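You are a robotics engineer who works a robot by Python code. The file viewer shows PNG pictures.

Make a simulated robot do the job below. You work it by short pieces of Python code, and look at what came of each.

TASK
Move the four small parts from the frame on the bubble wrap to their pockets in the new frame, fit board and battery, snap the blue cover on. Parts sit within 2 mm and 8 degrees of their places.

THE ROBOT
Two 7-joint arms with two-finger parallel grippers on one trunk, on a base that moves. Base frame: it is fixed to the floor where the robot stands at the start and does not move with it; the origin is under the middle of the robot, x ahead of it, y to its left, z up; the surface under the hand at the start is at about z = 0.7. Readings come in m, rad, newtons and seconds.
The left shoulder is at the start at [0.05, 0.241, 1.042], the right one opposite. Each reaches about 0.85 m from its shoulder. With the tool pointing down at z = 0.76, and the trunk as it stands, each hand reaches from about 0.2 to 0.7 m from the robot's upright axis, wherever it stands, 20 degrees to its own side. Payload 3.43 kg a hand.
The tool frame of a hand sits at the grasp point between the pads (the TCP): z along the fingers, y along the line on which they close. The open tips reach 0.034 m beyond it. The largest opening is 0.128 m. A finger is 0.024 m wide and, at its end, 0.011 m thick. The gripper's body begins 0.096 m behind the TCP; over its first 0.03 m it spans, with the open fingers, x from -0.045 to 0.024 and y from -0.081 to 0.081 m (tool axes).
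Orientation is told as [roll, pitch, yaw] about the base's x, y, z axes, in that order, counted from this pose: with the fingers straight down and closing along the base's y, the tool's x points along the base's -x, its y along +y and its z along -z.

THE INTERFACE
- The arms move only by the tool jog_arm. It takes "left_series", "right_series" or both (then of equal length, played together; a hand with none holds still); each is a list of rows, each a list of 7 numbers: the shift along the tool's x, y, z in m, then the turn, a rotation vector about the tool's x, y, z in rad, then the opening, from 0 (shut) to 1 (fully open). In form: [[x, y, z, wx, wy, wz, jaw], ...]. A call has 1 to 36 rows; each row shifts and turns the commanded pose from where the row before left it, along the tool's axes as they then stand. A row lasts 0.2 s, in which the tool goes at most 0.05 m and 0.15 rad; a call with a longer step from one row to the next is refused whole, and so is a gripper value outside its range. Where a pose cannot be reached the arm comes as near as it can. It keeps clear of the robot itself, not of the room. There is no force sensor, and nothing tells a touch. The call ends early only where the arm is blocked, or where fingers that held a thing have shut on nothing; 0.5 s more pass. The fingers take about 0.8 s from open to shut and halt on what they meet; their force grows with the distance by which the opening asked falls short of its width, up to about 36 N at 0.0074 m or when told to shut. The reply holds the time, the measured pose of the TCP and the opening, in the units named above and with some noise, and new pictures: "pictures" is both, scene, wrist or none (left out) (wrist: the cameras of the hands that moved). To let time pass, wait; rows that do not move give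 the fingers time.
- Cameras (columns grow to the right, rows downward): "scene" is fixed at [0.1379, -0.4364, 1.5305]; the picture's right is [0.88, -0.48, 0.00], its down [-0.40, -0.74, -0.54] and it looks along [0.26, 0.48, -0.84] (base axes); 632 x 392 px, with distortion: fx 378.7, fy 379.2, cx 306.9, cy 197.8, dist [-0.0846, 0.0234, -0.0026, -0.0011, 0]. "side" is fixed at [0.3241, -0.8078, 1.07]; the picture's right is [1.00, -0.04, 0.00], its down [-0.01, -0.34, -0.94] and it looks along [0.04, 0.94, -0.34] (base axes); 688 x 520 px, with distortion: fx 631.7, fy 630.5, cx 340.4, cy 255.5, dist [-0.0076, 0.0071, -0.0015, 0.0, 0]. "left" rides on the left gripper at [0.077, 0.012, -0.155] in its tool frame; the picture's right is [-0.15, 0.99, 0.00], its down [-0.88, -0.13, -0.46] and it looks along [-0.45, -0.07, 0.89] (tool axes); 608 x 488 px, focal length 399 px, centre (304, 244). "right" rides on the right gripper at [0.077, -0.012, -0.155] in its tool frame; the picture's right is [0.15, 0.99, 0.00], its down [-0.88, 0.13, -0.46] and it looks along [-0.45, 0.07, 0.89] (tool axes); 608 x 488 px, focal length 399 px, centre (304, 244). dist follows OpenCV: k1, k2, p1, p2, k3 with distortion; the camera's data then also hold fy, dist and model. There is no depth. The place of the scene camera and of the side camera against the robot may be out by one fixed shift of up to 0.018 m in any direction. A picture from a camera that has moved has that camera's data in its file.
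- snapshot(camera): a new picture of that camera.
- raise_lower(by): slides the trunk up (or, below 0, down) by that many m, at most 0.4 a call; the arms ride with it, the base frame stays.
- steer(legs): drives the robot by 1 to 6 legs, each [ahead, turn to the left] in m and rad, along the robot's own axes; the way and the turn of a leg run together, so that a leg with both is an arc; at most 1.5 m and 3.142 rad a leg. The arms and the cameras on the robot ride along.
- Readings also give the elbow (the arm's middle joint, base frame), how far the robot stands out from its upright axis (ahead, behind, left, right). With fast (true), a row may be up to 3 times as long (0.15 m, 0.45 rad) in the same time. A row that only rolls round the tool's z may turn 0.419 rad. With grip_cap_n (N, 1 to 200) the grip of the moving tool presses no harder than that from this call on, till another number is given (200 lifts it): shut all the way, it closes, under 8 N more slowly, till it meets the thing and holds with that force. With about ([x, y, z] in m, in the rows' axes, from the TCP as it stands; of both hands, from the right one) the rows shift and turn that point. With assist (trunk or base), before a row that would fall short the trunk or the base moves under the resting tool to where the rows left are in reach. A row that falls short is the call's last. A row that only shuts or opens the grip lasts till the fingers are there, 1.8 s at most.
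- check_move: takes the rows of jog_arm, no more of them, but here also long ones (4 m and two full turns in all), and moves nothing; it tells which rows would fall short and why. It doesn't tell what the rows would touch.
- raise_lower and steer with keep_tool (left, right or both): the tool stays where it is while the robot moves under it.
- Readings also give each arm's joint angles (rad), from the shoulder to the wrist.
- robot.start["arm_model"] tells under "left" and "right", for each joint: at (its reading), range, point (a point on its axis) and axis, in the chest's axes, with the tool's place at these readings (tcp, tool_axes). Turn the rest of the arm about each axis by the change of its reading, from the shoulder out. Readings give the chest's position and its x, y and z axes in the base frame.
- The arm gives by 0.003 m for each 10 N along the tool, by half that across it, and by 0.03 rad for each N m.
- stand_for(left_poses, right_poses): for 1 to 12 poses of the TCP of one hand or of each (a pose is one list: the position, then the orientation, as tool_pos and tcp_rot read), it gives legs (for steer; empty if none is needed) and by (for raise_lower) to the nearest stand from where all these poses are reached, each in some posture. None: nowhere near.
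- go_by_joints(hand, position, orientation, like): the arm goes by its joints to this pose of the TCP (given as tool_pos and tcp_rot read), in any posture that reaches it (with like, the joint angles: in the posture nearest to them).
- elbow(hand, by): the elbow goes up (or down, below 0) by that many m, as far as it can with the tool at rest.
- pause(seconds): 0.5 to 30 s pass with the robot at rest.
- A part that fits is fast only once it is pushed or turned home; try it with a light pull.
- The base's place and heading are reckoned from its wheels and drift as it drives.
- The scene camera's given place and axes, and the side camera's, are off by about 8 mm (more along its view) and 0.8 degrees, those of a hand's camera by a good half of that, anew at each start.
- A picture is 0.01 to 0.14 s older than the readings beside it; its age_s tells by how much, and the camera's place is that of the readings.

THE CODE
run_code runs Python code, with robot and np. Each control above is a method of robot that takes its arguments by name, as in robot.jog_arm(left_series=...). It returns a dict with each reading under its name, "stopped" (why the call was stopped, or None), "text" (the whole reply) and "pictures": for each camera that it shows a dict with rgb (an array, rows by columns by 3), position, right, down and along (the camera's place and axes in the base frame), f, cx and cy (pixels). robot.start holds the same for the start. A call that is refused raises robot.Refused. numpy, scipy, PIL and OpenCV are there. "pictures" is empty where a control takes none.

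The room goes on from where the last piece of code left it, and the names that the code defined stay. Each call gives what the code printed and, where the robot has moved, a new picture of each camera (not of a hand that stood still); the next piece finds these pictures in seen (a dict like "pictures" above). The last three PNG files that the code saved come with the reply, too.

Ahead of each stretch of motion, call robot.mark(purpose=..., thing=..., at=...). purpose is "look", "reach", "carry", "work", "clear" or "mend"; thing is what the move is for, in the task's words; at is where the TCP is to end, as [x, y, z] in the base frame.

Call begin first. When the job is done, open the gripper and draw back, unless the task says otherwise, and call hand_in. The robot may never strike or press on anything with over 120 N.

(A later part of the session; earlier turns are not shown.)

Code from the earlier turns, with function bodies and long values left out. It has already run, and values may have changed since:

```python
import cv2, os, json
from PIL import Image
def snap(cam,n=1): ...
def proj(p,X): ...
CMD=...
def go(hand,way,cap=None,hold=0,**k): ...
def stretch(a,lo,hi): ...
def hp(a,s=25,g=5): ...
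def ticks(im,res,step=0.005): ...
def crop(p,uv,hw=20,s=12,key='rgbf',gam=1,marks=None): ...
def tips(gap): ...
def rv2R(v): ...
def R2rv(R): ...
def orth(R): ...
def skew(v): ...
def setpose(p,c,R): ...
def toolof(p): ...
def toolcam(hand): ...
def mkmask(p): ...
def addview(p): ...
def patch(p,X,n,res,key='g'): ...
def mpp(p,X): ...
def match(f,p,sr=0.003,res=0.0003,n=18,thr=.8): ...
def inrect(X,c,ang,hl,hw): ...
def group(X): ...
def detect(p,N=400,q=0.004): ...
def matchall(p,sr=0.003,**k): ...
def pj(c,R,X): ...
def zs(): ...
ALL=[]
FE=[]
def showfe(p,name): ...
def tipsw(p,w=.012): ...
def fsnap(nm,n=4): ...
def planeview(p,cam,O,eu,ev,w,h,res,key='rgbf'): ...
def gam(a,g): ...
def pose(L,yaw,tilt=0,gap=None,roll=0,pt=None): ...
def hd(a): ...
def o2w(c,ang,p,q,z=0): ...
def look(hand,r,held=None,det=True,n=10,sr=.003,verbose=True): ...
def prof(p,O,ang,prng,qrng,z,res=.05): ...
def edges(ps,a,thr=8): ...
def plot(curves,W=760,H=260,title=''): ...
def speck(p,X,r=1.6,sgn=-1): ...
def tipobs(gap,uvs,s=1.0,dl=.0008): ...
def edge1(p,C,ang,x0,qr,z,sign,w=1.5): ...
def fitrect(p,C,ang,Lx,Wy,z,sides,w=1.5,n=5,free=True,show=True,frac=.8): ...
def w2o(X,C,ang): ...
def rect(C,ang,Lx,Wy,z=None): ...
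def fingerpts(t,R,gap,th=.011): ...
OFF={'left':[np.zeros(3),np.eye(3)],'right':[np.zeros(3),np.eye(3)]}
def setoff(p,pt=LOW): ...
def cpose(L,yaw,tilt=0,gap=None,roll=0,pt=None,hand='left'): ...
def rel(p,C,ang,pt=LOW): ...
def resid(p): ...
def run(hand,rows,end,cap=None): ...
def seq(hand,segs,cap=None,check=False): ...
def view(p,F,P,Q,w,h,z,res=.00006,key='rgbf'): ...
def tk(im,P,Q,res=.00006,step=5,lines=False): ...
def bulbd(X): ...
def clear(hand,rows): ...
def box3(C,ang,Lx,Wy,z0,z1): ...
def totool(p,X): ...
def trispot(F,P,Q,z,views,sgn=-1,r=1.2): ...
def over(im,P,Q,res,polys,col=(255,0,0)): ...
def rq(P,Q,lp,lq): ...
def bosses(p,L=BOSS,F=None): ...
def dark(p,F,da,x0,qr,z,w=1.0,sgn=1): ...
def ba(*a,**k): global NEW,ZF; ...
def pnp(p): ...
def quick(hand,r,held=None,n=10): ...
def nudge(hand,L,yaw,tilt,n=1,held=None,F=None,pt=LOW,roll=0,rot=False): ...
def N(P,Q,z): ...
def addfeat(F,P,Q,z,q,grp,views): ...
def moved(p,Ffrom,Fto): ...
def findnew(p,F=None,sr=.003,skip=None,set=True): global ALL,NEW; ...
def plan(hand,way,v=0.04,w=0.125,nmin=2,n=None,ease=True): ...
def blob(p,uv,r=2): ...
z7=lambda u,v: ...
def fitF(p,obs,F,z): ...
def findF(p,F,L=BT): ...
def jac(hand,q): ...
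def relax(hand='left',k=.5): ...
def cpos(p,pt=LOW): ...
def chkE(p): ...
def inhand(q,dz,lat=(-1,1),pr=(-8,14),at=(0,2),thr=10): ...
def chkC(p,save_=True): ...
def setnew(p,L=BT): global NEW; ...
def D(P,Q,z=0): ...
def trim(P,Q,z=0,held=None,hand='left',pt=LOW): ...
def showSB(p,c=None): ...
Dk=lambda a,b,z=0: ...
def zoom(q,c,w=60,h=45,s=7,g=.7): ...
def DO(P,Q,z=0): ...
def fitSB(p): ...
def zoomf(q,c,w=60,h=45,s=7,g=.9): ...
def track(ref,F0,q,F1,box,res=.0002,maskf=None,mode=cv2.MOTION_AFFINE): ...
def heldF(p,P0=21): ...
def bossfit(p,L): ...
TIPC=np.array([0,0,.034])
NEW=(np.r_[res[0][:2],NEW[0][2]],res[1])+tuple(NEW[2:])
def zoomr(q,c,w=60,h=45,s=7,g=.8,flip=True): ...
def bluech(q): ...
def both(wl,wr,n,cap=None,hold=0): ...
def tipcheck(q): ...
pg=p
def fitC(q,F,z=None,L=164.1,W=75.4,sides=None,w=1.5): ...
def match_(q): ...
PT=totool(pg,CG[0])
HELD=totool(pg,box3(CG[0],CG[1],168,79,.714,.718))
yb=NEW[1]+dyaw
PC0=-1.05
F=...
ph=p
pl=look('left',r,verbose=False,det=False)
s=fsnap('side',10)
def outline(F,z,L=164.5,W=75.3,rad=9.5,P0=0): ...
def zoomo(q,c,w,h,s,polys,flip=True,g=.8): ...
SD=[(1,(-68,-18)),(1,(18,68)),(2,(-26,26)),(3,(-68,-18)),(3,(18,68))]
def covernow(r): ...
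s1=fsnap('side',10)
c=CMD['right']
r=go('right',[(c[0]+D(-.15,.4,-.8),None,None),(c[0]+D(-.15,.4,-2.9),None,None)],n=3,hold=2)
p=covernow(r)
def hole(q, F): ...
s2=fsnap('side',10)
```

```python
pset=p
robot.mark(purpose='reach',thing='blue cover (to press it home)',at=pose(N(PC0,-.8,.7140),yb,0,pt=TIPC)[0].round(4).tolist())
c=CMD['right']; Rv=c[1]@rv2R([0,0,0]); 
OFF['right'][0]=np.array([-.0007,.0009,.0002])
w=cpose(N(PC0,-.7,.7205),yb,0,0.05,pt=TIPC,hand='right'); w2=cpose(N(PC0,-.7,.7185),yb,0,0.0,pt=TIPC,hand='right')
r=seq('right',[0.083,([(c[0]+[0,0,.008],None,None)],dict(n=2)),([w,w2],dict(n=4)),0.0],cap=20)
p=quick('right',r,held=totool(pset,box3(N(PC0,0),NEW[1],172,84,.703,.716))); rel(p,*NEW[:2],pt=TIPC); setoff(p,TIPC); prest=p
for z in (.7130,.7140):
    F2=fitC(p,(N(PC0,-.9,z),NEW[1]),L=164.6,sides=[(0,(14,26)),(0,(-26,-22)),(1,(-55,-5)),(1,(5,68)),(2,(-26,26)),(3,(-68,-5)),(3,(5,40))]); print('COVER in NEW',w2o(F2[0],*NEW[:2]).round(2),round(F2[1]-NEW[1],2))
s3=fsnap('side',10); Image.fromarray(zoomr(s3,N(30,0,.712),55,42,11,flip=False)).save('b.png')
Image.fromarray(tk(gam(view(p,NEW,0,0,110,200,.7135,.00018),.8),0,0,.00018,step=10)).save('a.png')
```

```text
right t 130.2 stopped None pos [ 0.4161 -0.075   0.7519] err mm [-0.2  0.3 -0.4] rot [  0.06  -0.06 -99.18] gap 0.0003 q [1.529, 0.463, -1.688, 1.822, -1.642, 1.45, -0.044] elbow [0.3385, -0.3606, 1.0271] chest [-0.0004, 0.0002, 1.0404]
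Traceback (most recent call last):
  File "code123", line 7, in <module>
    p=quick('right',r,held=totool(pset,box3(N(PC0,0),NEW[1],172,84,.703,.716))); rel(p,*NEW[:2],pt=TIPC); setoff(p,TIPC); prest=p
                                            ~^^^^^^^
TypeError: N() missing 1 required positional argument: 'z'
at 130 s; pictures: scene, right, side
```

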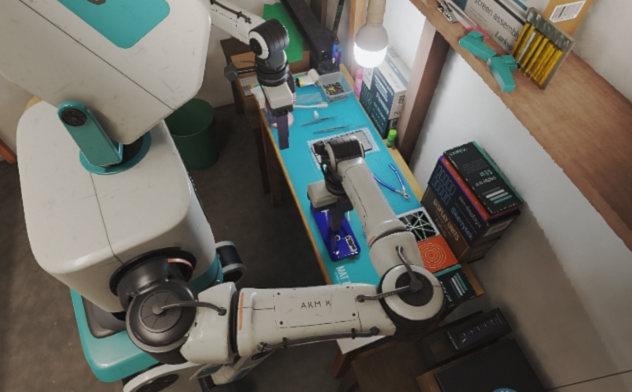

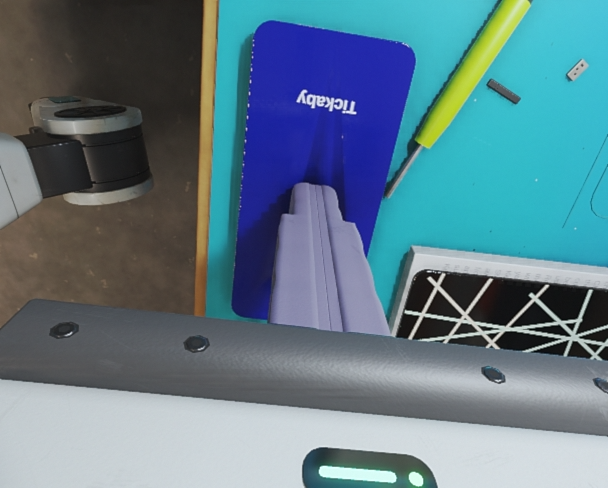

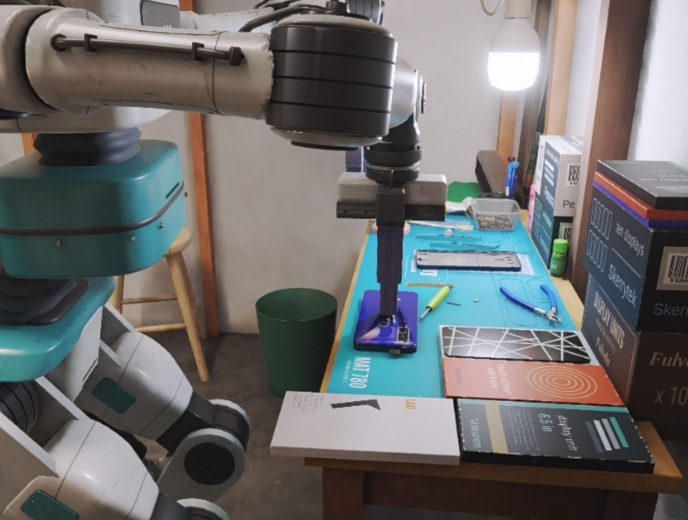

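```python
HP=totool(pset,box3(N(PC0,0,.71),NEW[1],172,84,.703,.716))
p=quick('right',r,held=HP); rel(p,*NEW[:2],pt=TIPC); setoff(p,TIPC); prest=p
SP_=[(1,(-20,20)),(1,(20,68)),(2,(-26,26)),(3,(-68,0)),(3,(0,68))]
for z in (.7130,.7140):
    F2=fitC(p,(N(PC0,-.9,z),NEW[1]),L=164.6,sides=SP_); print('COVER in NEW',w2o(F2[0],*NEW[:2]).round(2),round(F2[1]-NEW[1],2))
for z in (.7137,): track(pset,(N(PC0,-.96,.7137),NEW[1]-.15),p,(N(PC0,-.96,z),NEW[1]-.15),(-52,0,40,16),res=.0001)
s3=fsnap('side',16); l3=quick('left',r,n=16)
Image.fromarray(np.vstack([zoomr(x,N(60,0,.712),45,22,13,flip=False) for x in (s2,s3)])).save('b.png')
Image.fromarray(tk(gam(view(p,NEW,0,0,110,200,.7135,.00018),.8),0,0,.00018,step=10)).save('a.png')
Image.fromarray(zoomr(l3,N(-55,0,.712),65,55,8)).save('c.png')
```

```text
view 9 cam in tool [  77.05  -11.   -154.79]
id 78 matches 46 44 -meas [-0.29  0.24  0.94] LOW [ 0.4179 -0.063   0.7186]
LOW rel [ -0.73  -0.27 718.61] dyaw 0.03 roll -0.08 tilt 0.07
offset mm [-0.33  0.52  0.31] deg [0.13 0.1  0.13]
cover [ 0.41586 -0.07479  0.713  ] -99.46 L 164.60 W 75.59 res [-0.0, -0.0, 0.1, 0.2, 0.0, 0.0, -0.0, -0.0, 0.0, 0.0, -0.0, -0.0, 0.0, 0.0, -0.1, -0.1, -0.0, 0.0, 0.1, -0.0]
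COVER in NEW [ -0.78  -0.41 713.  ] -0.25
cover [ 0.41577 -0.07482  0.714  ] -99.47 L 164.60 W 75.23 res [-0.0, -0.1, 0.0, 0.2, -0.0, -0.0, -0.0, -0.0, 0.0, 0.0, -0.0, -0.0, 0.1, 0.0, -0.0, -0.1, -0.0, 0.0, 0.1, -0.0]
COVER in NEW [ -0.72  -0.49 714.  ] -0.26
track cc 0.97 scaleQ 1.0000 scaleP 1.0012 shear -0.0001 shift [0.27 0.6 ] dang -0.03
view 69 cam in tool [  77.44   12.24 -154.31]
id 79 matches 34 32 -meas [-0.07 -0.18 -0.09] LOW [0.3797 0.1707 0.8233]
at 130 s; pictures: b.png, a.png, c.png
```

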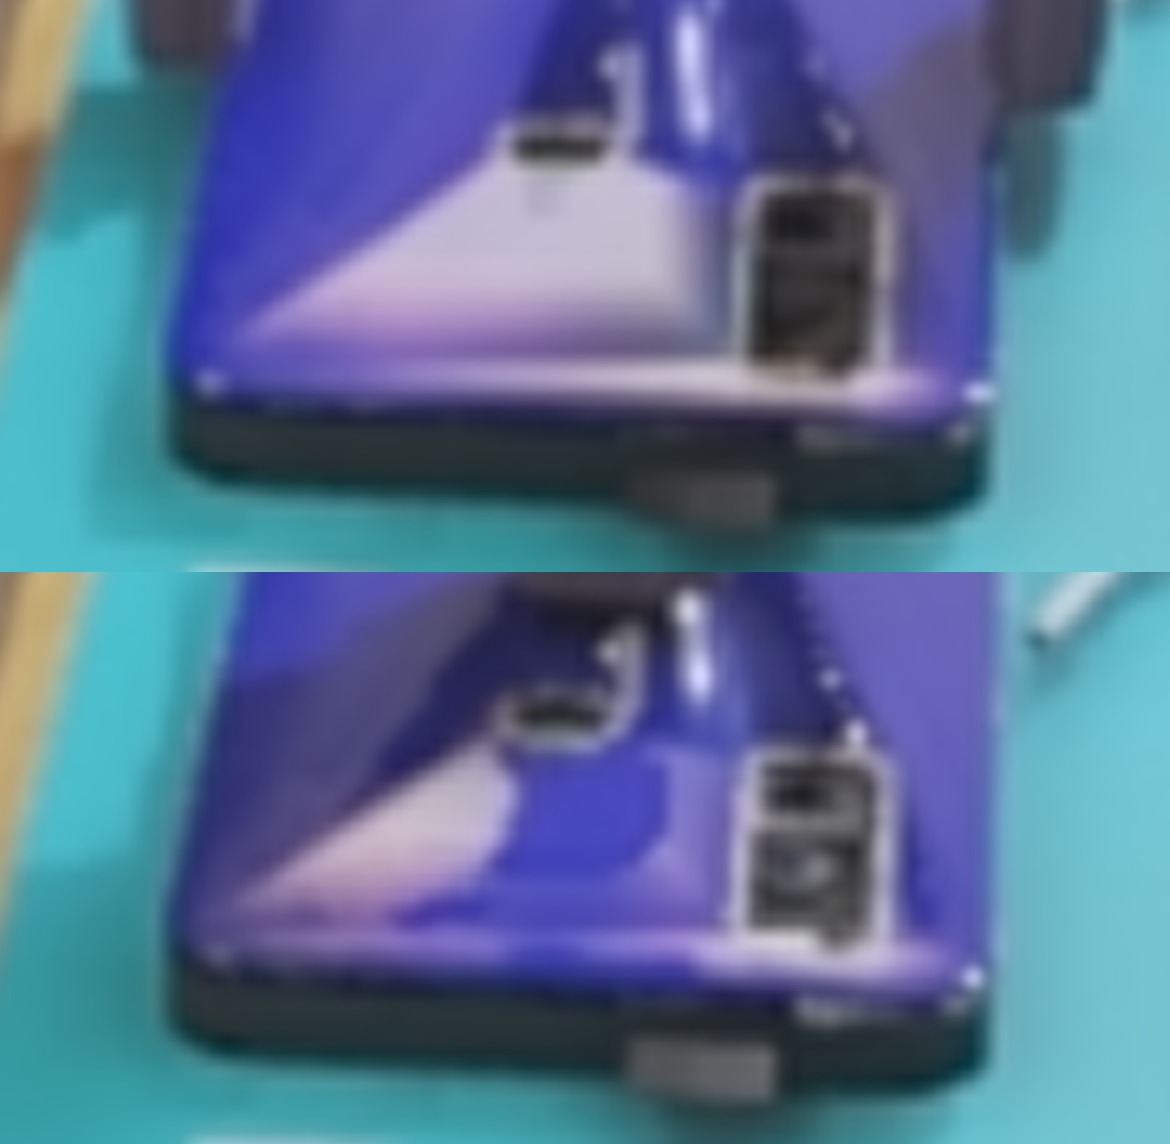

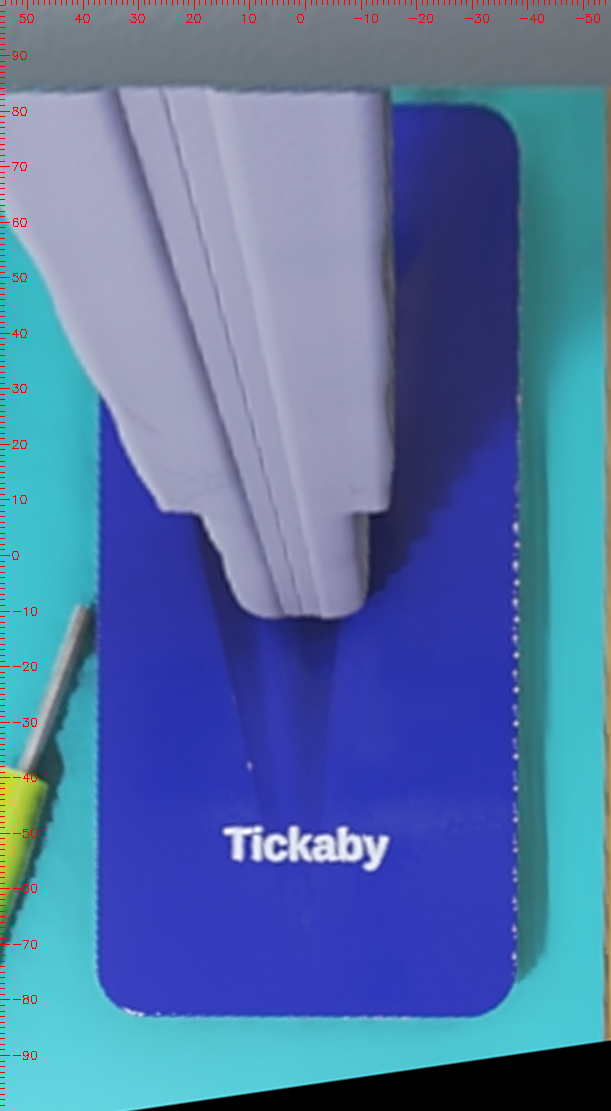

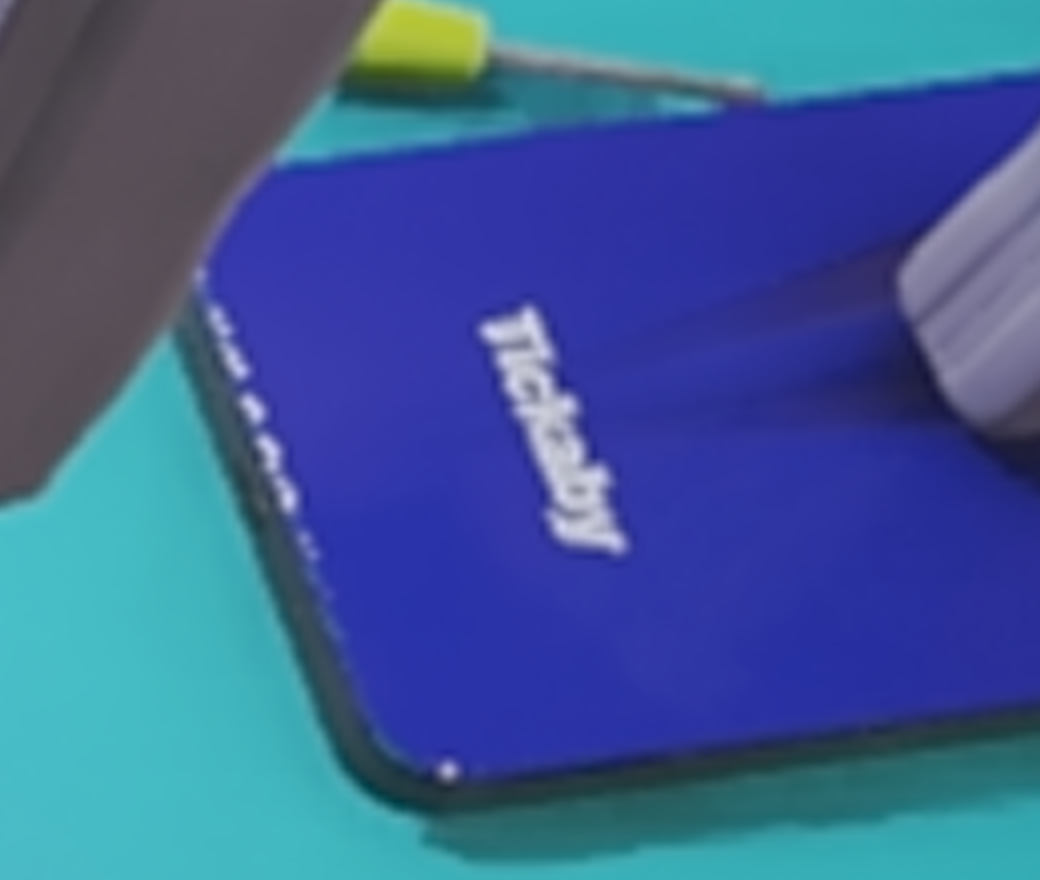

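```python
robot.mark(purpose='work',thing='blue cover (press home)',at=pose(N(PC0,-.4,.7118),yb,0,pt=TIPC)[0].round(4).tolist())
c=CMD['right']; cpre=[np.copy(x) for x in c]
r=go('right',[(c[0]+[0,0,-.0112],None,None)],n=5,hold=1)
p=quick('right',r,held=HP); rel(p,*NEW[:2],pt=TIPC); setoff(p,TIPC)
def sshift(a,b,X,w,h):
    uv=proj(a,X); u,v=int(uv[0]),int(uv[1]); f=lambda q:cv2.resize(q['rgbf'][v-h:v+h,u-w:u+w].astype(np.float32)[...,:2].mean(2),None,fx=4,fy=4,interpolation=cv2.INTER_CUBIC)
    cc,W=cv2.findTransformECC(f(a),f(b),np.eye(2,3,dtype=np.float32),cv2.MOTION_TRANSLATION,(3,100,1e-6),None,5); d=W[:,2]/4; e=proj(a,X+[0,0,.001])-uv
    return 'dz %.2f (px %s cc %.2f)'%(d@e/(e@e),d.round(2),cc)
def status(r,p=None):
    s=fsnap('side',16); l=dict(l3); l['rgbf']=snap('left',16)['rgbf']
    print('side hole',sshift(s3,s,N(55,21,.714),10,10),'| logo',sshift(s3,s,N(-53,0,.714),14,4),'| left logo',sshift(l3,l,N(-53,0,.714),14,20),'| tab',sshift(s3,s,N(88,11,.704),10,4))
    if p is not None:
        for z in (.7120,): F2=fitC(p,(N(-.75,-.45,z),NEW[1]-.25),L=164.6,sides=SP_); print('COVER in NEW',w2o(F2[0],*NEW[:2]).round(2),round(F2[1]-NEW[1],2))
    Image.fromarray(np.vstack([zoomr(x,N(60,0,.712),45,22,13,flip=False) for x in (s3,s)])).save('b.png'); return s,l
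try: s4,l4=status(r,p)
except Exception as e: print(e)
```

```text
right t 131.5 stopped None pos [ 0.4155 -0.0751  0.747 ] err mm [-0.8  0.2  5.9] rot [  0.17  -0.06 -99.18] gap 0.0003 q [1.517, 0.459, -1.695, 1.817, -1.655, 1.442, -0.045] elbow [0.3339, -0.3619, 1.0244] chest [-0.0015, -0.0001, 1.0405]
view 10 cam in tool [  78.69   -9.94 -155.61]
id 80 matches 39 37 -meas [-0.51  0.01 -0.03] LOW [ 0.4179 -0.0627  0.7131]
LOW rel [ -1.07  -0.37 713.15] dyaw 0.06 roll 0.04 tilt 0.10
offset mm [-0.37  0.87  6.05] deg [ 0.08 -0.02  0.16]
side hole dz -0.44 (px [0.02 0.33] cc 0.86) | logo dz -1.25 (px [0.06 0.83] cc 0.96) | left logo dz -1.59 (px [ 1.37 -0.46] cc 0.99) | tab dz -0.03 (px [0.   0.02] cc 0.99)
cover [ 0.41586 -0.07469  0.712  ] -99.45 L 164.60 W 75.46 res [-0.0, -0.1, 0.0, 0.2, -0.0, -0.1, -0.0, -0.0, -0.0, -0.0, 0.0, 0.0, 0.0, -0.0, -0.0, -0.2, -0.0, 0.0, 0.0, 0.0]
COVER in NEW [ -0.87  -0.43 712.  ] -0.23
at 132 s; pictures: scene, right, side, b.png
```

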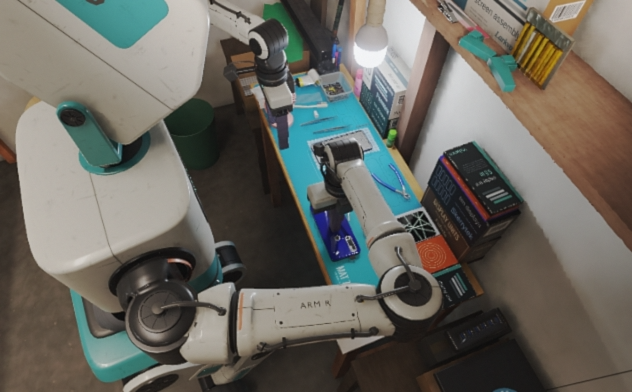

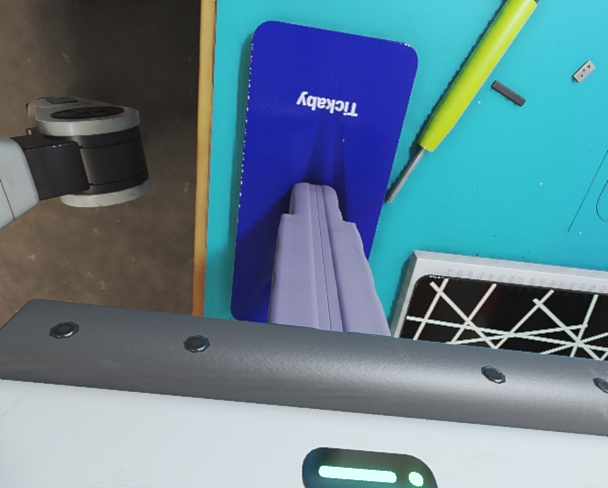

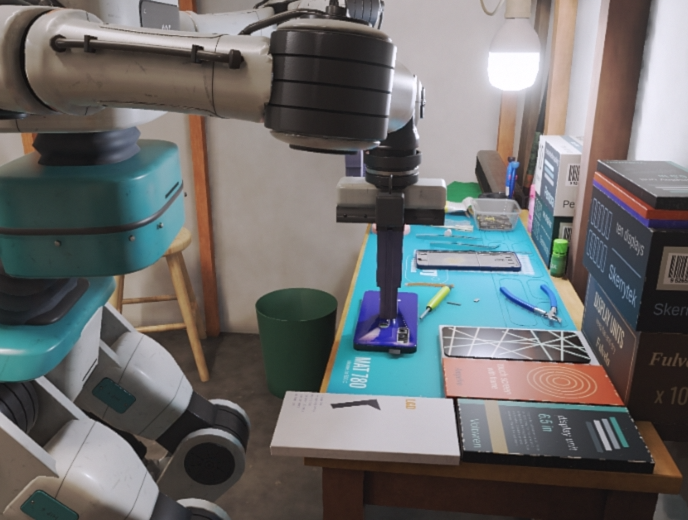

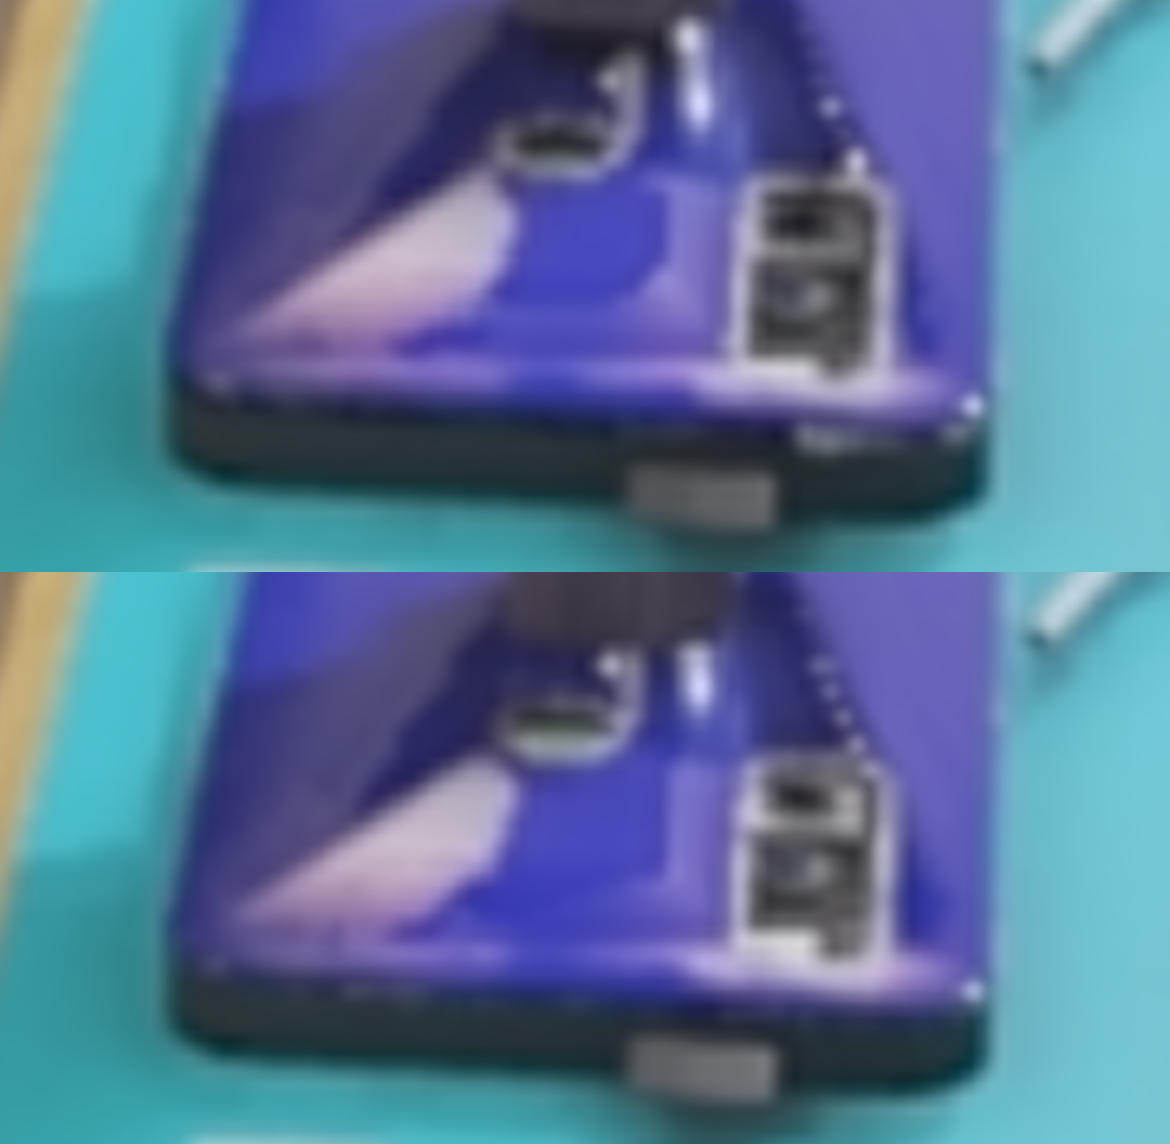

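```python
c=CMD['right']
r=go('right',[(c[0]+[0,0,-.0042],None,None)],n=2,hold=1)
p=quick('right',r,held=HP); rel(p,*NEW[:2],pt=TIPC); setoff(p,TIPC)
s5,l5=status(r,p)
```

```text
right t 132.2 stopped None pos [ 0.4156 -0.0749  0.7468] err mm [-0.7  0.4  9.9] rot [  0.23  -0.17 -99.18] gap 0.0003 q [1.515, 0.457, -1.695, 1.813, -1.656, 1.442, -0.045] elbow [0.3348, -0.3582, 1.0219] chest [-0.001, 0.0008, 1.0407]
view 11 cam in tool [  78.55  -10.02 -155.68]
id 81 matches 37 37 -meas [-0.52  0.09  0.02] LOW [ 0.418  -0.0625  0.713 ]
LOW rel [ -1.29  -0.28 713.03] dyaw 0.06 roll 0.12 tilt 0.16
offset mm [-0.25  1.07 10.13] deg [ 0.02 -0.09  0.16]
side hole dz -0.43 (px [0.08 0.32] cc 0.86) | logo dz -1.33 (px [0.05 0.89] cc 0.99) | left logo dz -1.95 (px [ 2.03 -0.25] cc 0.99) | tab dz 0.02 (px [ 0.14 -0.01] cc 0.99)
cover [ 0.41598 -0.0745   0.712  ] -99.44 L 164.60 W 75.48 res [-0.1, -0.1, 0.0, 0.1, -0.0, -0.0, -0.0, -0.1, 0.0, 0.0, -0.0, -0.0, 0.0, -0.0, -0.1, -0.0, -0.0, 0.0, -0.0, -0.0]
COVER in NEW [ -1.07  -0.34 712.  ] -0.23
at 132 s; pictures: scene, side, b.png
```

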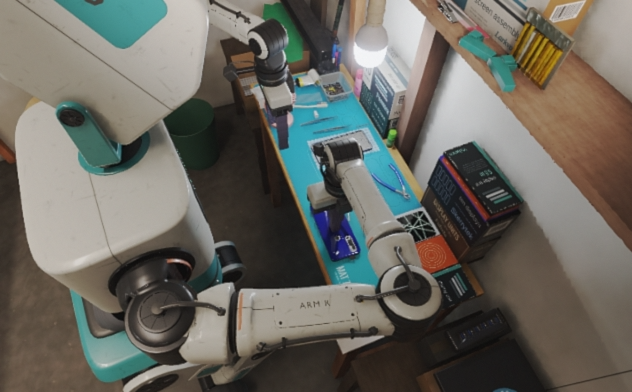

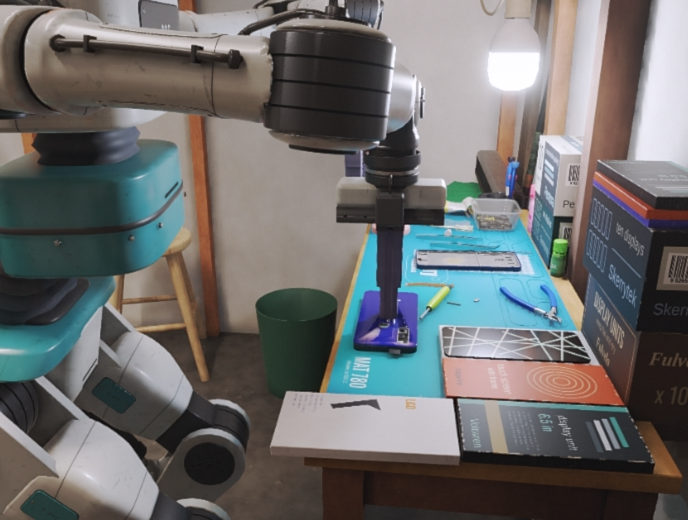

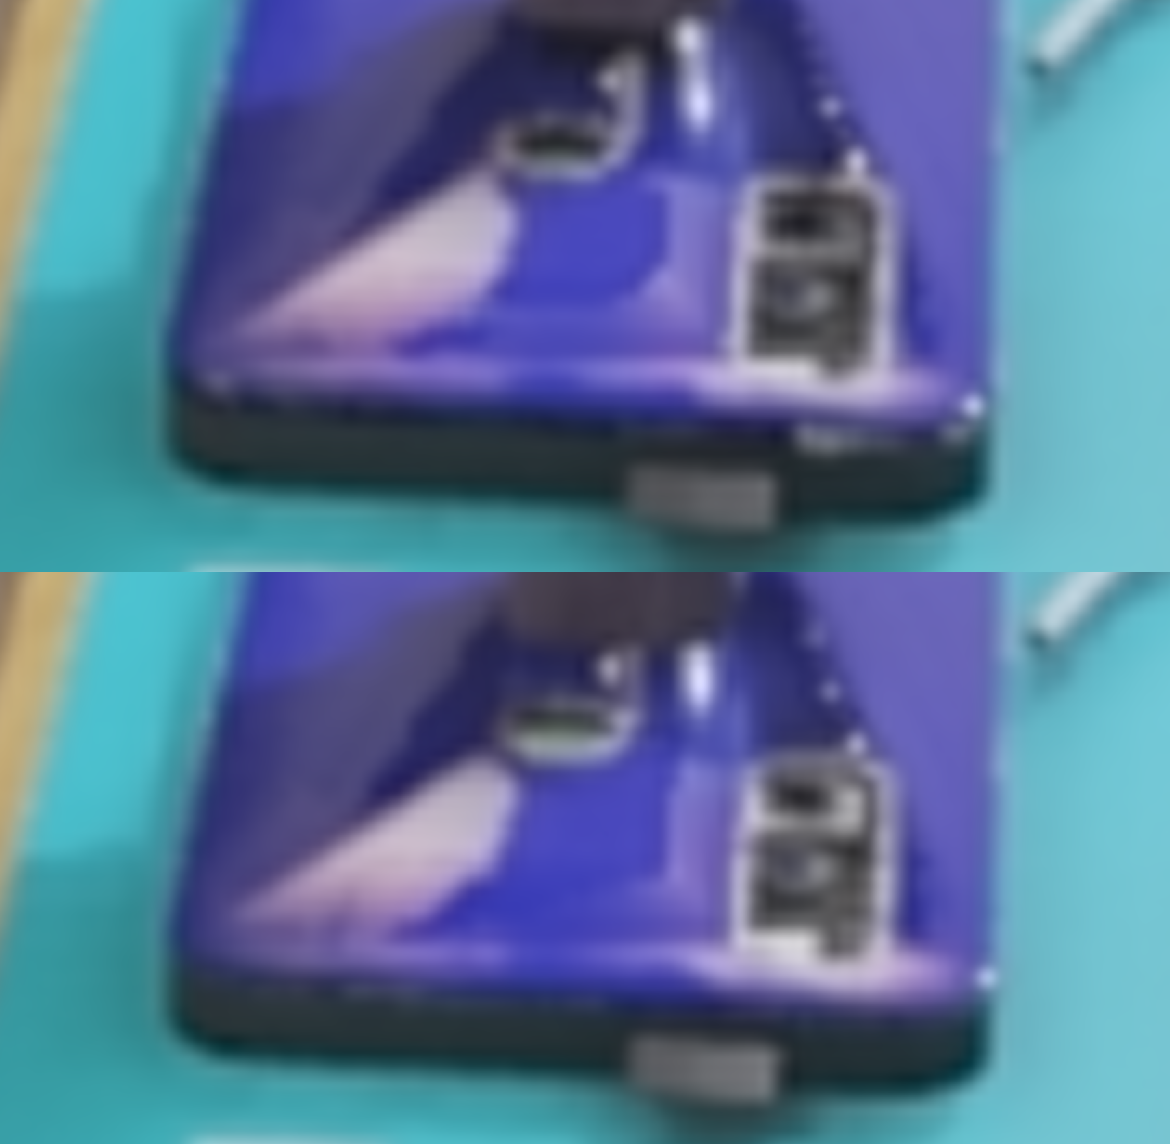

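```python
robot.mark(purpose='reach',thing='blue cover (edges, for a light pull)',at=pose(N(PC0,-.35,.7112),yb,0,pt=TIPC)[0].round(4).tolist())
c=CMD['right']
r=seq('right',[([(c[0]+[0,0,.013],None,None)],dict(n=3,ease=False)),([(c[0]+[0,0,.0155],None,.083)],dict(n=4,ease=False)),.083],cap=20)
p=quick('right',r,held=HP); rel(p,*NEW[:2],pt=TIPC); setoff(p,TIPC); pfin=p
s6,l6=status(r,p)
SF=[(0,(-26,26)),(1,(-68,-18)),(1,(25,68)),(2,(-26,26)),(3,(-68,-18)),(3,(25,68))]
for z in (.7120,.7125): F2=fitC(p,(N(PC0,-.35,z),NEW[1]-.23),L=164.6,sides=SF); print('COVER in NEW',w2o(F2[0],*NEW[:2]).round(2),round(F2[1]-NEW[1],2))
Image.fromarray(np.hstack([tk(stretch(view(q,NEW,52,12,44,60,.7072,.00007),lo,hi),52,12,.00007) for q,lo,hi in ((p,10,150),(ALL[63],10,230))])).save('c.png')
Image.fromarray(np.hstack([zoomr(l,N(-55,-10,.712),50,45,7) for l in (l3,l6)])).save('a.png')
```

```text
right t 134.9 stopped None pos [ 0.4164 -0.0737  0.7511] err mm [ 0.1  1.6 -1.3] rot [ -0.17  -0.34 -99.18] gap 0.0828 q [1.525, 0.459, -1.686, 1.815, -1.641, 1.454, -0.049] elbow [0.3347, -0.3619, 1.0231] chest [0.0012, -0.0003, 1.0398]
view 12 cam in tool [  77.61   -9.61 -155.94]
id 82 matches 16 15 -meas [-1.06 -0.78  0.35] LOW [ 0.4182 -0.0627  0.7177]
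LOW rel [ -1.11  -0.05 717.75] dyaw -0.00 roll -0.15 tilt 0.38
offset mm [-0.05  0.85 -0.65] deg [-0.16  0.22  0.1 ]
Traceback (most recent call last):
  File "code127", line 5, in <module>
    s6,l6=status(r,p)
          ~~~~~~^^^^^
  File "code125", line 11, in status
    print('side hole',sshift(s3,s,N(55,21,.714),10,10),'| logo',sshift(s3,s,N(-53,0,.714),14,4),'| left logo',sshift(l3,l,N(-53,0,.714),14,20),'| tab',sshift(s3,s,N(88,11,.704),10,4))
                                                                ~~~~~~^^^^^^^^^^^^^^^^^^^^^^^^^
  File "code125", line 7, in sshift
    cc,W=cv2.findTransformECC(f(a),f(b),np.eye(2,3,dtype=np.float32),cv2.MOTION_TRANSLATION,(3,100,1e-6),None,5); d=W[:,2]/4; e=proj(a,X+[0,0,.001])-uv
         ~~~~~~~~~~~~~~~~~~~~^^^^^^^^^^^^^^^^^^^^^^^^^^^^^^^^^^^^^^^^^^^^^^^^^^^^^^^^^^^^^^^^^^^^^^^^^^^^^^^^^^^
cv2.error: OpenCV(4.12.0) /io/opencv/modules/video/src/ecc.cpp:589: error: (-7:Iterations do not converge) The algorithm stopped before its convergence. The correlation is going to be minimized. Images may be uncorrelated or non-overlapped in function 'findTransformECC'
at 135 s; pictures: scene, right, side
```

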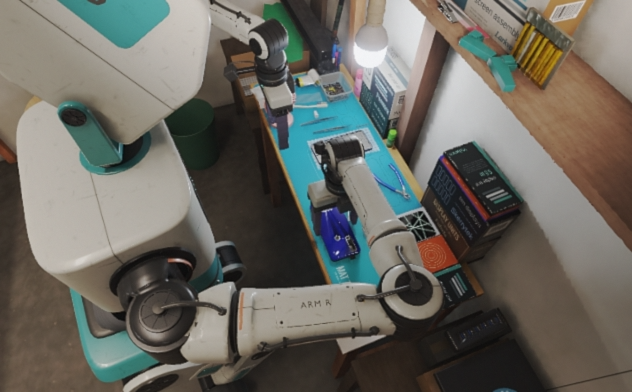

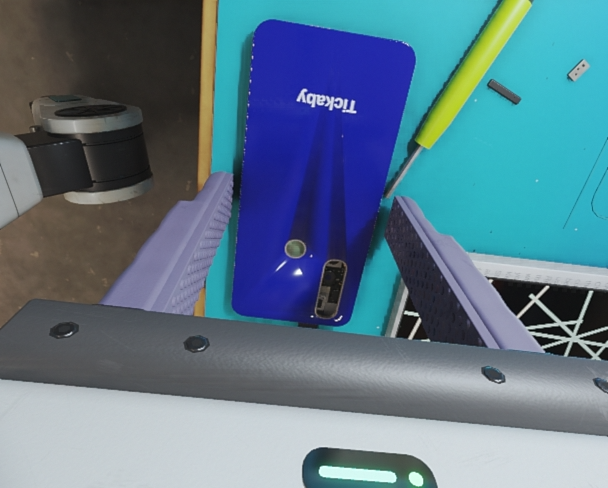

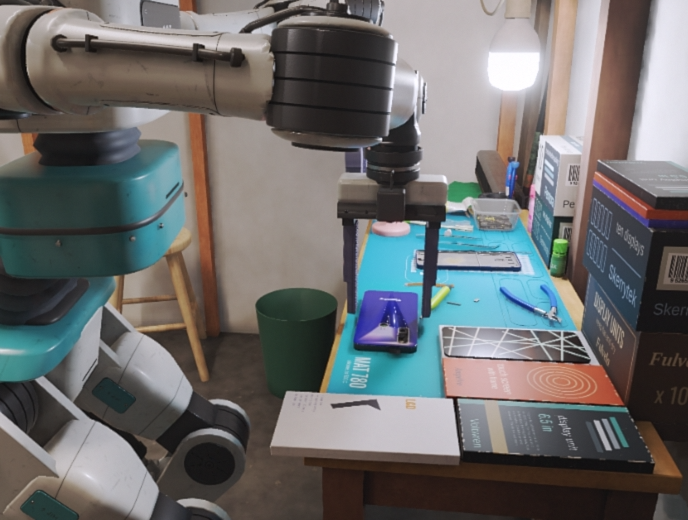

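```python
s6=fsnap('side',16); l6=quick('left',r,n=16)
def tr(*a):
    try: return sshift(*a)
    except Exception as e: return 'fail'
print('logo vs resting',tr(s2,s6,N(-53,0,.714),14,4),'| top edge vs pressed',tr(s5,s6,N(81,-12,.712),12,3),'| vs resting',tr(s3,s6,N(81,-12,.712),12,3),'| tab',tr(s3,s6,N(88,11,.704),10,4))
# logo height by stereo right/left
for a,b,nm in ((prest,l3,'resting'),(pfin,l6,'now')):
    o=[]
    for z in (.712,.715):
        F=(N(PC0,-.4,z),NEW[1]-.23); G=track(a,F,b,F,(-52,0,40,20),res=.00015,mode=cv2.MOTION_TRANSLATION); o.append(w2o(G[0],*F)[0])
    print(nm,'logo z',.712+.003*o[0]/(o[0]-o[1]))
SF=[(0,(-26,26)),(1,(-68,-18)),(1,(25,68)),(2,(-26,26)),(3,(-68,-18)),(3,(25,68))]
for z in (.7120,.7125): F2=fitC(p,(N(PC0,-.35,z),NEW[1]-.23),L=164.6,sides=SF); print('COVER in NEW',w2o(F2[0],*NEW[:2]).round(2),round(F2[1]-NEW[1],2))
Image.fromarray(np.hstack([tk(stretch(view(q,NEW,52,12,44,60,.7072,.00007),lo,hi),52,12,.00007) for q,lo,hi in ((p,10,150),(ALL[63],10,230))])).save('c.png')
Image.fromarray(np.hstack([zoomr(l,N(-55,-10,.712),50,45,7) for l in (l3,l6)])).save('a.png')
Image.fromarray(np.vstack([zoomr(x,N(72,0,.712),45,15,13,flip=False) for x in (s2,s5,s6)])).save('b.png')
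```

```text
view 70 cam in tool [  76.43   12.3  -154.7 ]
id 83 matches 19 19 -meas [ 0.11 -0.16  0.14] LOW [0.3788 0.1708 0.823 ]
logo vs resting dz -0.41 (px [0.42 0.29] cc 0.85) | top edge vs pressed fail | vs resting dz -0.90 (px [8.48 0.85] cc 0.82) | tab dz 0.82 (px [ 0.26 -0.61] cc 0.64)
Traceback (most recent call last):
  File "code128", line 10, in <module>
    F=(N(PC0,-.4,z),NEW[1]-.23); G=track(a,F,b,F,(-52,0,40,20),res=.00015,mode=cv2.MOTION_TRANSLATION); o.append(w2o(G[0],*F)[0])
                                   ~~~~~^^^^^^^^^^^^^^^^^^^^^^^^^^^^^^^^^^^^^^^^^^^^^^^^^^^^^^^^^^^^^^
  File "code96", line 12, in track
    cc,W=cv2.findTransformECC(A,B,W,mode,(3,100,1e-6),None,1)
         ~~~~~~~~~~~~~~~~~~~~^^^^^^^^^^^^^^^^^^^^^^^^^^^^^^^^
cv2.error: OpenCV(4.12.0) /io/opencv/modules/video/src/ecc.cpp:589: error: (-7:Iterations do not converge) The algorithm stopped before its convergence. The correlation is going to be minimized. Images may be uncorrelated or non-overlapped in function 'findTransformECC'
at 135 s; pictures: none, as the robot has not moved
```

```python
def logo(q,z=.7135):
    F=(N(0,0,z),NEW[1]); a=view(q,F,-53,-.4,40,20,z,.0001)[...,:2].mean(2); bg=np.median(a); w=np.clip(a-bg-25,0,None); vv,uu=np.mgrid[:200,:400]
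    X=N(-53-((w*vv).sum()/w.sum()-99.5)*.1,-.4-((w*uu).sum()/w.sum()-199.5)*.1,z); return q['position'],(X-q['position'])/np.linalg.norm(X-q['position'])
def meet(*rays):
    A=sum(np.eye(3)-np.outer(d,d) for o,d in rays); b=sum((np.eye(3)-np.outer(d,d))@o for o,d in rays); return w2o(np.linalg.solve(A,b),*NEW[:2]).round(2)
print('hover',meet(logo(ph,.7195),logo(pl,.7195)),'resting',meet(logo(prest),logo(l3)),'now',meet(logo(pfin),logo(l6)))
print('side: set',meet(logo(pset),logo(s2)),'resting',meet(logo(prest),logo(s3)),'19N',meet(logo(ALL[80]),logo(s4)),'33N',meet(logo(ALL[81]),logo(s5)),'now',meet(logo(pfin),logo(s6)))
SF=[(0,(-26,26)),(1,(-68,-18)),(1,(25,68)),(2,(-26,26)),(3,(-68,-18)),(3,(25,68))]
for z in (.7120,.7125): F2=fitC(p,(N(PC0,-.35,z),NEW[1]-.23),L=164.6,sides=SF); print('COVER in NEW',w2o(F2[0],*NEW[:2]).round(2),round(F2[1]-NEW[1],2))
Image.fromarray(np.hstack([tk(stretch(view(q,NEW,52,12,44,60,.7072,.00007),lo,hi),52,12,.00007) for q,lo,hi in ((p,10,150),(ALL[63],10,230))])).save('c.png')
Image.fromarray(np.hstack([zoomr(l,N(-55,-10,.712),50,45,7) for l in (l3,l6)])).save('a.png')
Image.fromarray(np.vstack([zoomr(x,N(72,0,.712),45,15,13,flip=False) for x in (s2,s5,s6)])).save('b.png')
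```

```text
hover [-53.79  -1.27 718.83] resting [-52.46  -0.55 714.13] now [-53.28  -0.51 713.46]
side: set [-52.28  -1.81 711.26] resting [-52.42   3.23 712.48] 19N [-52.66   3.07 712.17] 33N [-52.87   3.14 712.12] now [-52.91   0.51 710.3 ]
cover [ 0.41603 -0.07411  0.712  ] -99.59 L 164.60 W 75.39 res [0.0, -0.1, 0.1, 0.0, 0.0, -0.0, -0.2, 0.2, 0.0, 0.0, -0.0, -0.1, 0.1, 0.0, -0.0, -0.1, 0.1, -0.0, 0.0, 0.0, -0.0, -0.0, -0.0, -0.0]
COVER in NEW [ -1.47  -0.35 712.  ] -0.37
cover [ 0.41603 -0.07392  0.7125 ] -99.59 L 164.19 W 75.19 res [0.0, -0.1, 0.1, -0.0, 0.0, -0.0, -0.1, 0.2, 0.1, 0.0, 0.0, -0.0, 0.0, -0.0, 0.0, -0.0, 0.0, -0.1, -0.0, -0.0, 0.0, 0.0, 0.0, 0.0]
COVER in NEW [ -1.66  -0.39 712.5 ] -0.37
at 135 s; pictures: c.png, a.png, b.png
```

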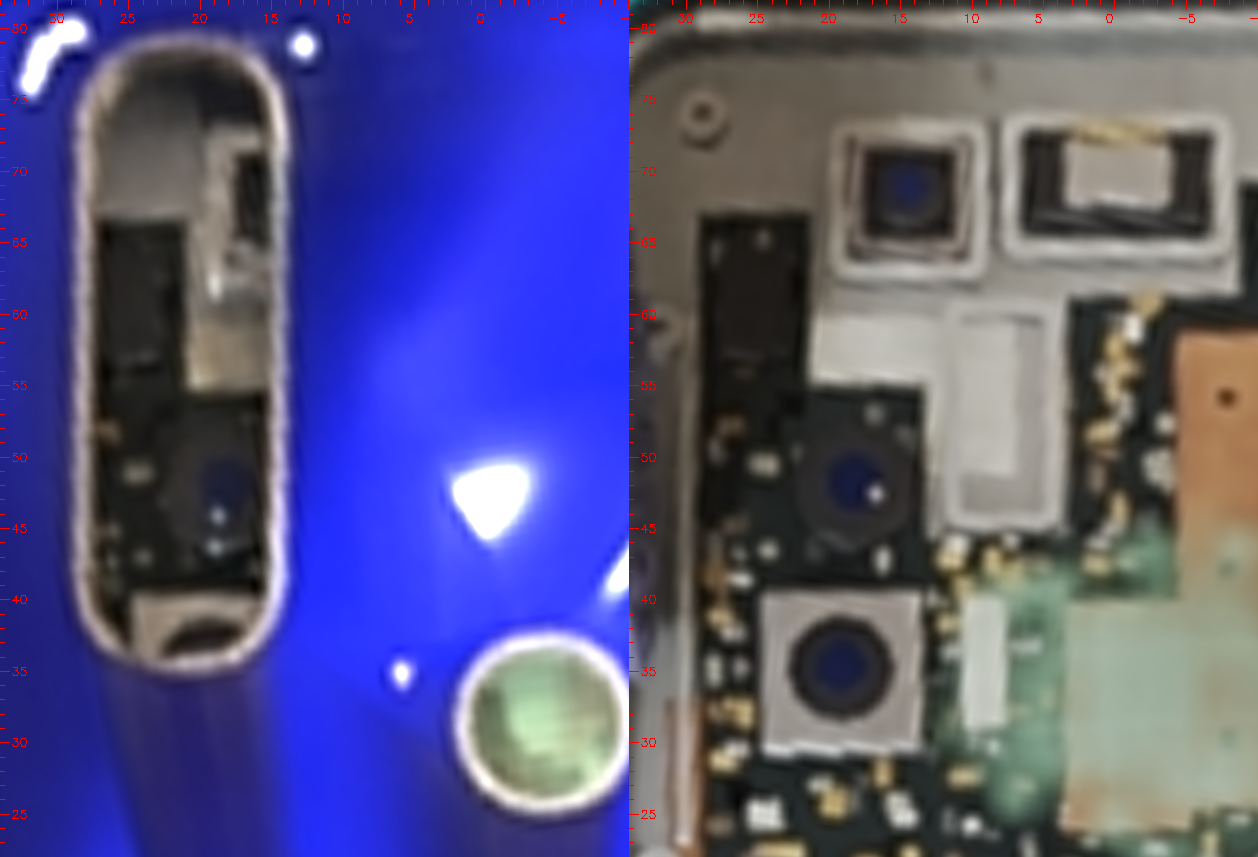

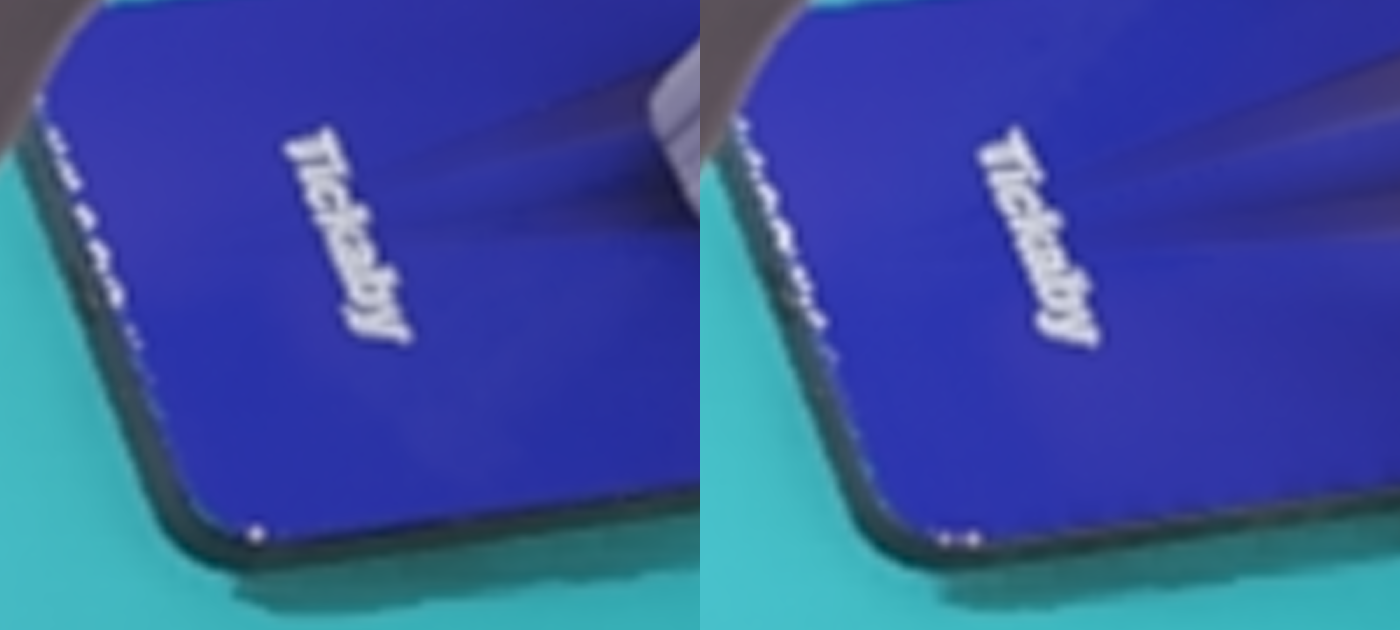

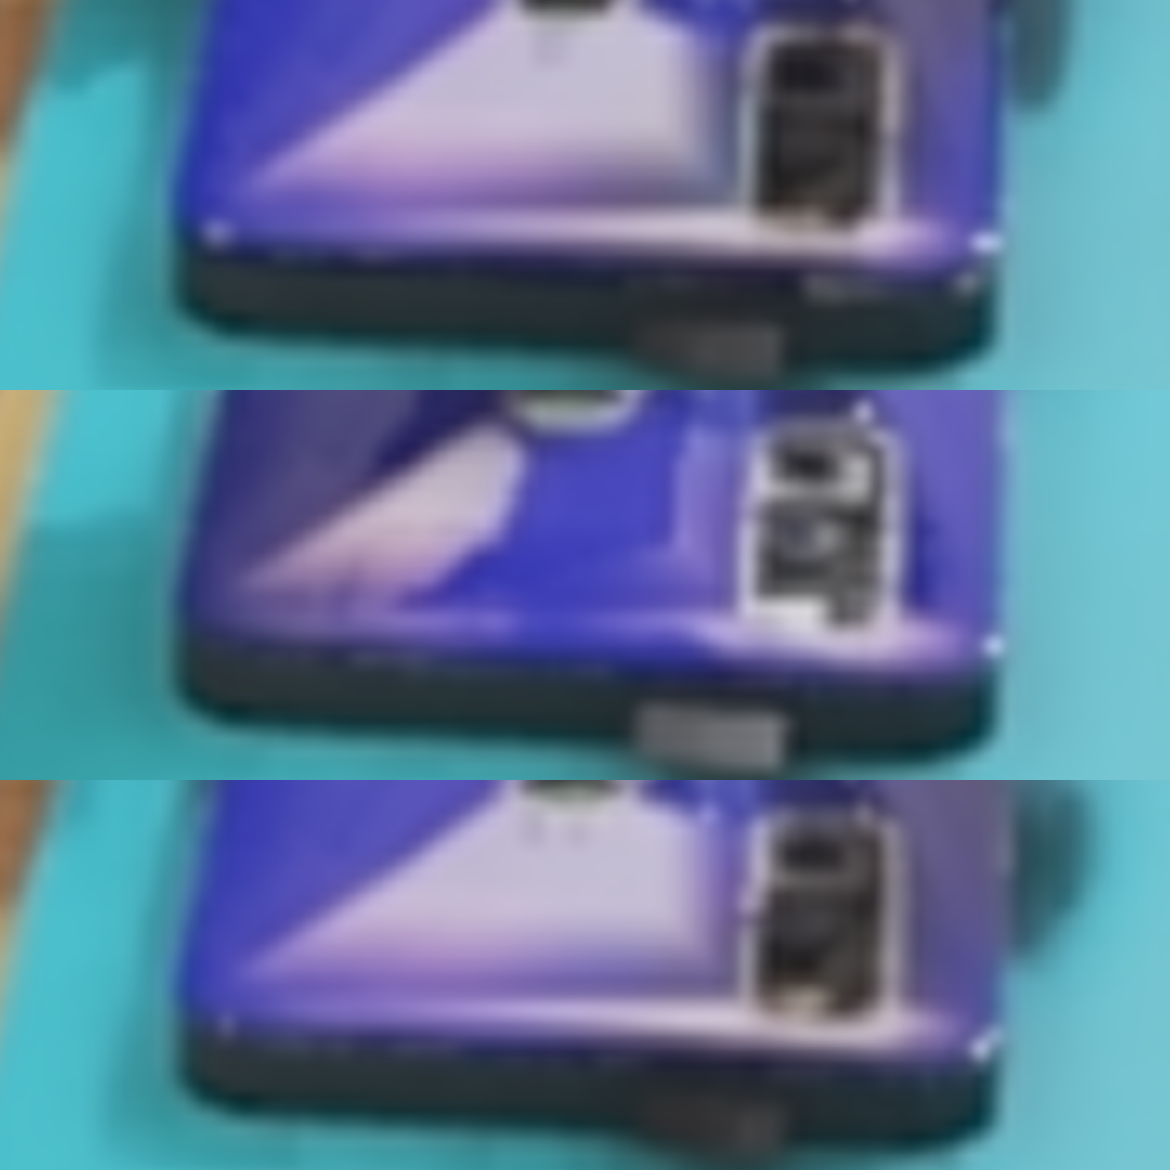

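```python
c=CMD['right']
r=seq('right',[([(c[0]+D(-.6,-.2,-6.7),None,None)],dict(n=3)),([(None,None,.080)],dict(n=1)),0.0],cap=6)
p=quick('right',r,held=HP); rel(p,*NEW[:2],pt=TIPC); setoff(p,TIPC); pp0=p
F2=fitC(p,(N(-1.5,-.35,.7123),NEW[1]-.3),L=164.4,sides=SD); print('COVER in NEW',w2o(F2[0],*NEW[:2]).round(2),round(F2[1]-NEW[1],2))
s7=fsnap('side',16); l7=quick('left',r,n=16)
```

```text
right t 136.5 stopped None pos [ 0.418  -0.073   0.7435] err mm [ 1.8  1.6 -2.2] rot [ -0.17  -0.34 -99.18] gap 0.0757 q [1.513, 0.452, -1.693, 1.805, -1.653, 1.445, -0.049] elbow [0.3373, -0.357, 1.0216] chest [0.0012, -0.0003, 1.0398]
view 13 cam in tool [  76.84  -11.82 -156.93]
id 84 matches 13 14 -meas [-1.04 -0.13  0.29] LOW [ 0.4187 -0.0615  0.7105]
LOW rel [ -2.34   0.23 710.59] dyaw 0.02 roll -0.17 tilt 0.33
offset mm [ 0.52  1.41 -1.11] deg [-0.11  0.23  0.12]
cover [ 0.41679 -0.07428  0.7123 ] -99.53 L 164.40 W 75.24 res [0.0, -0.0, -0.1, -0.1, 0.1, 0.0, -0.0, -0.0, 0.0, 0.0, -0.0, -0.1, 0.1, 0.0, -0.0, 0.0, 0.0, 0.0, -0.0, 0.0]
COVER in NEW [ -1.42   0.43 712.3 ] -0.32
view 71 cam in tool [  76.33   12.82 -153.59]
id 85 matches 20 19 -meas [ 0.12  0.06 -0.03] LOW [0.3787 0.1708 0.8232]
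at 137 s; pictures: scene, right, side
```

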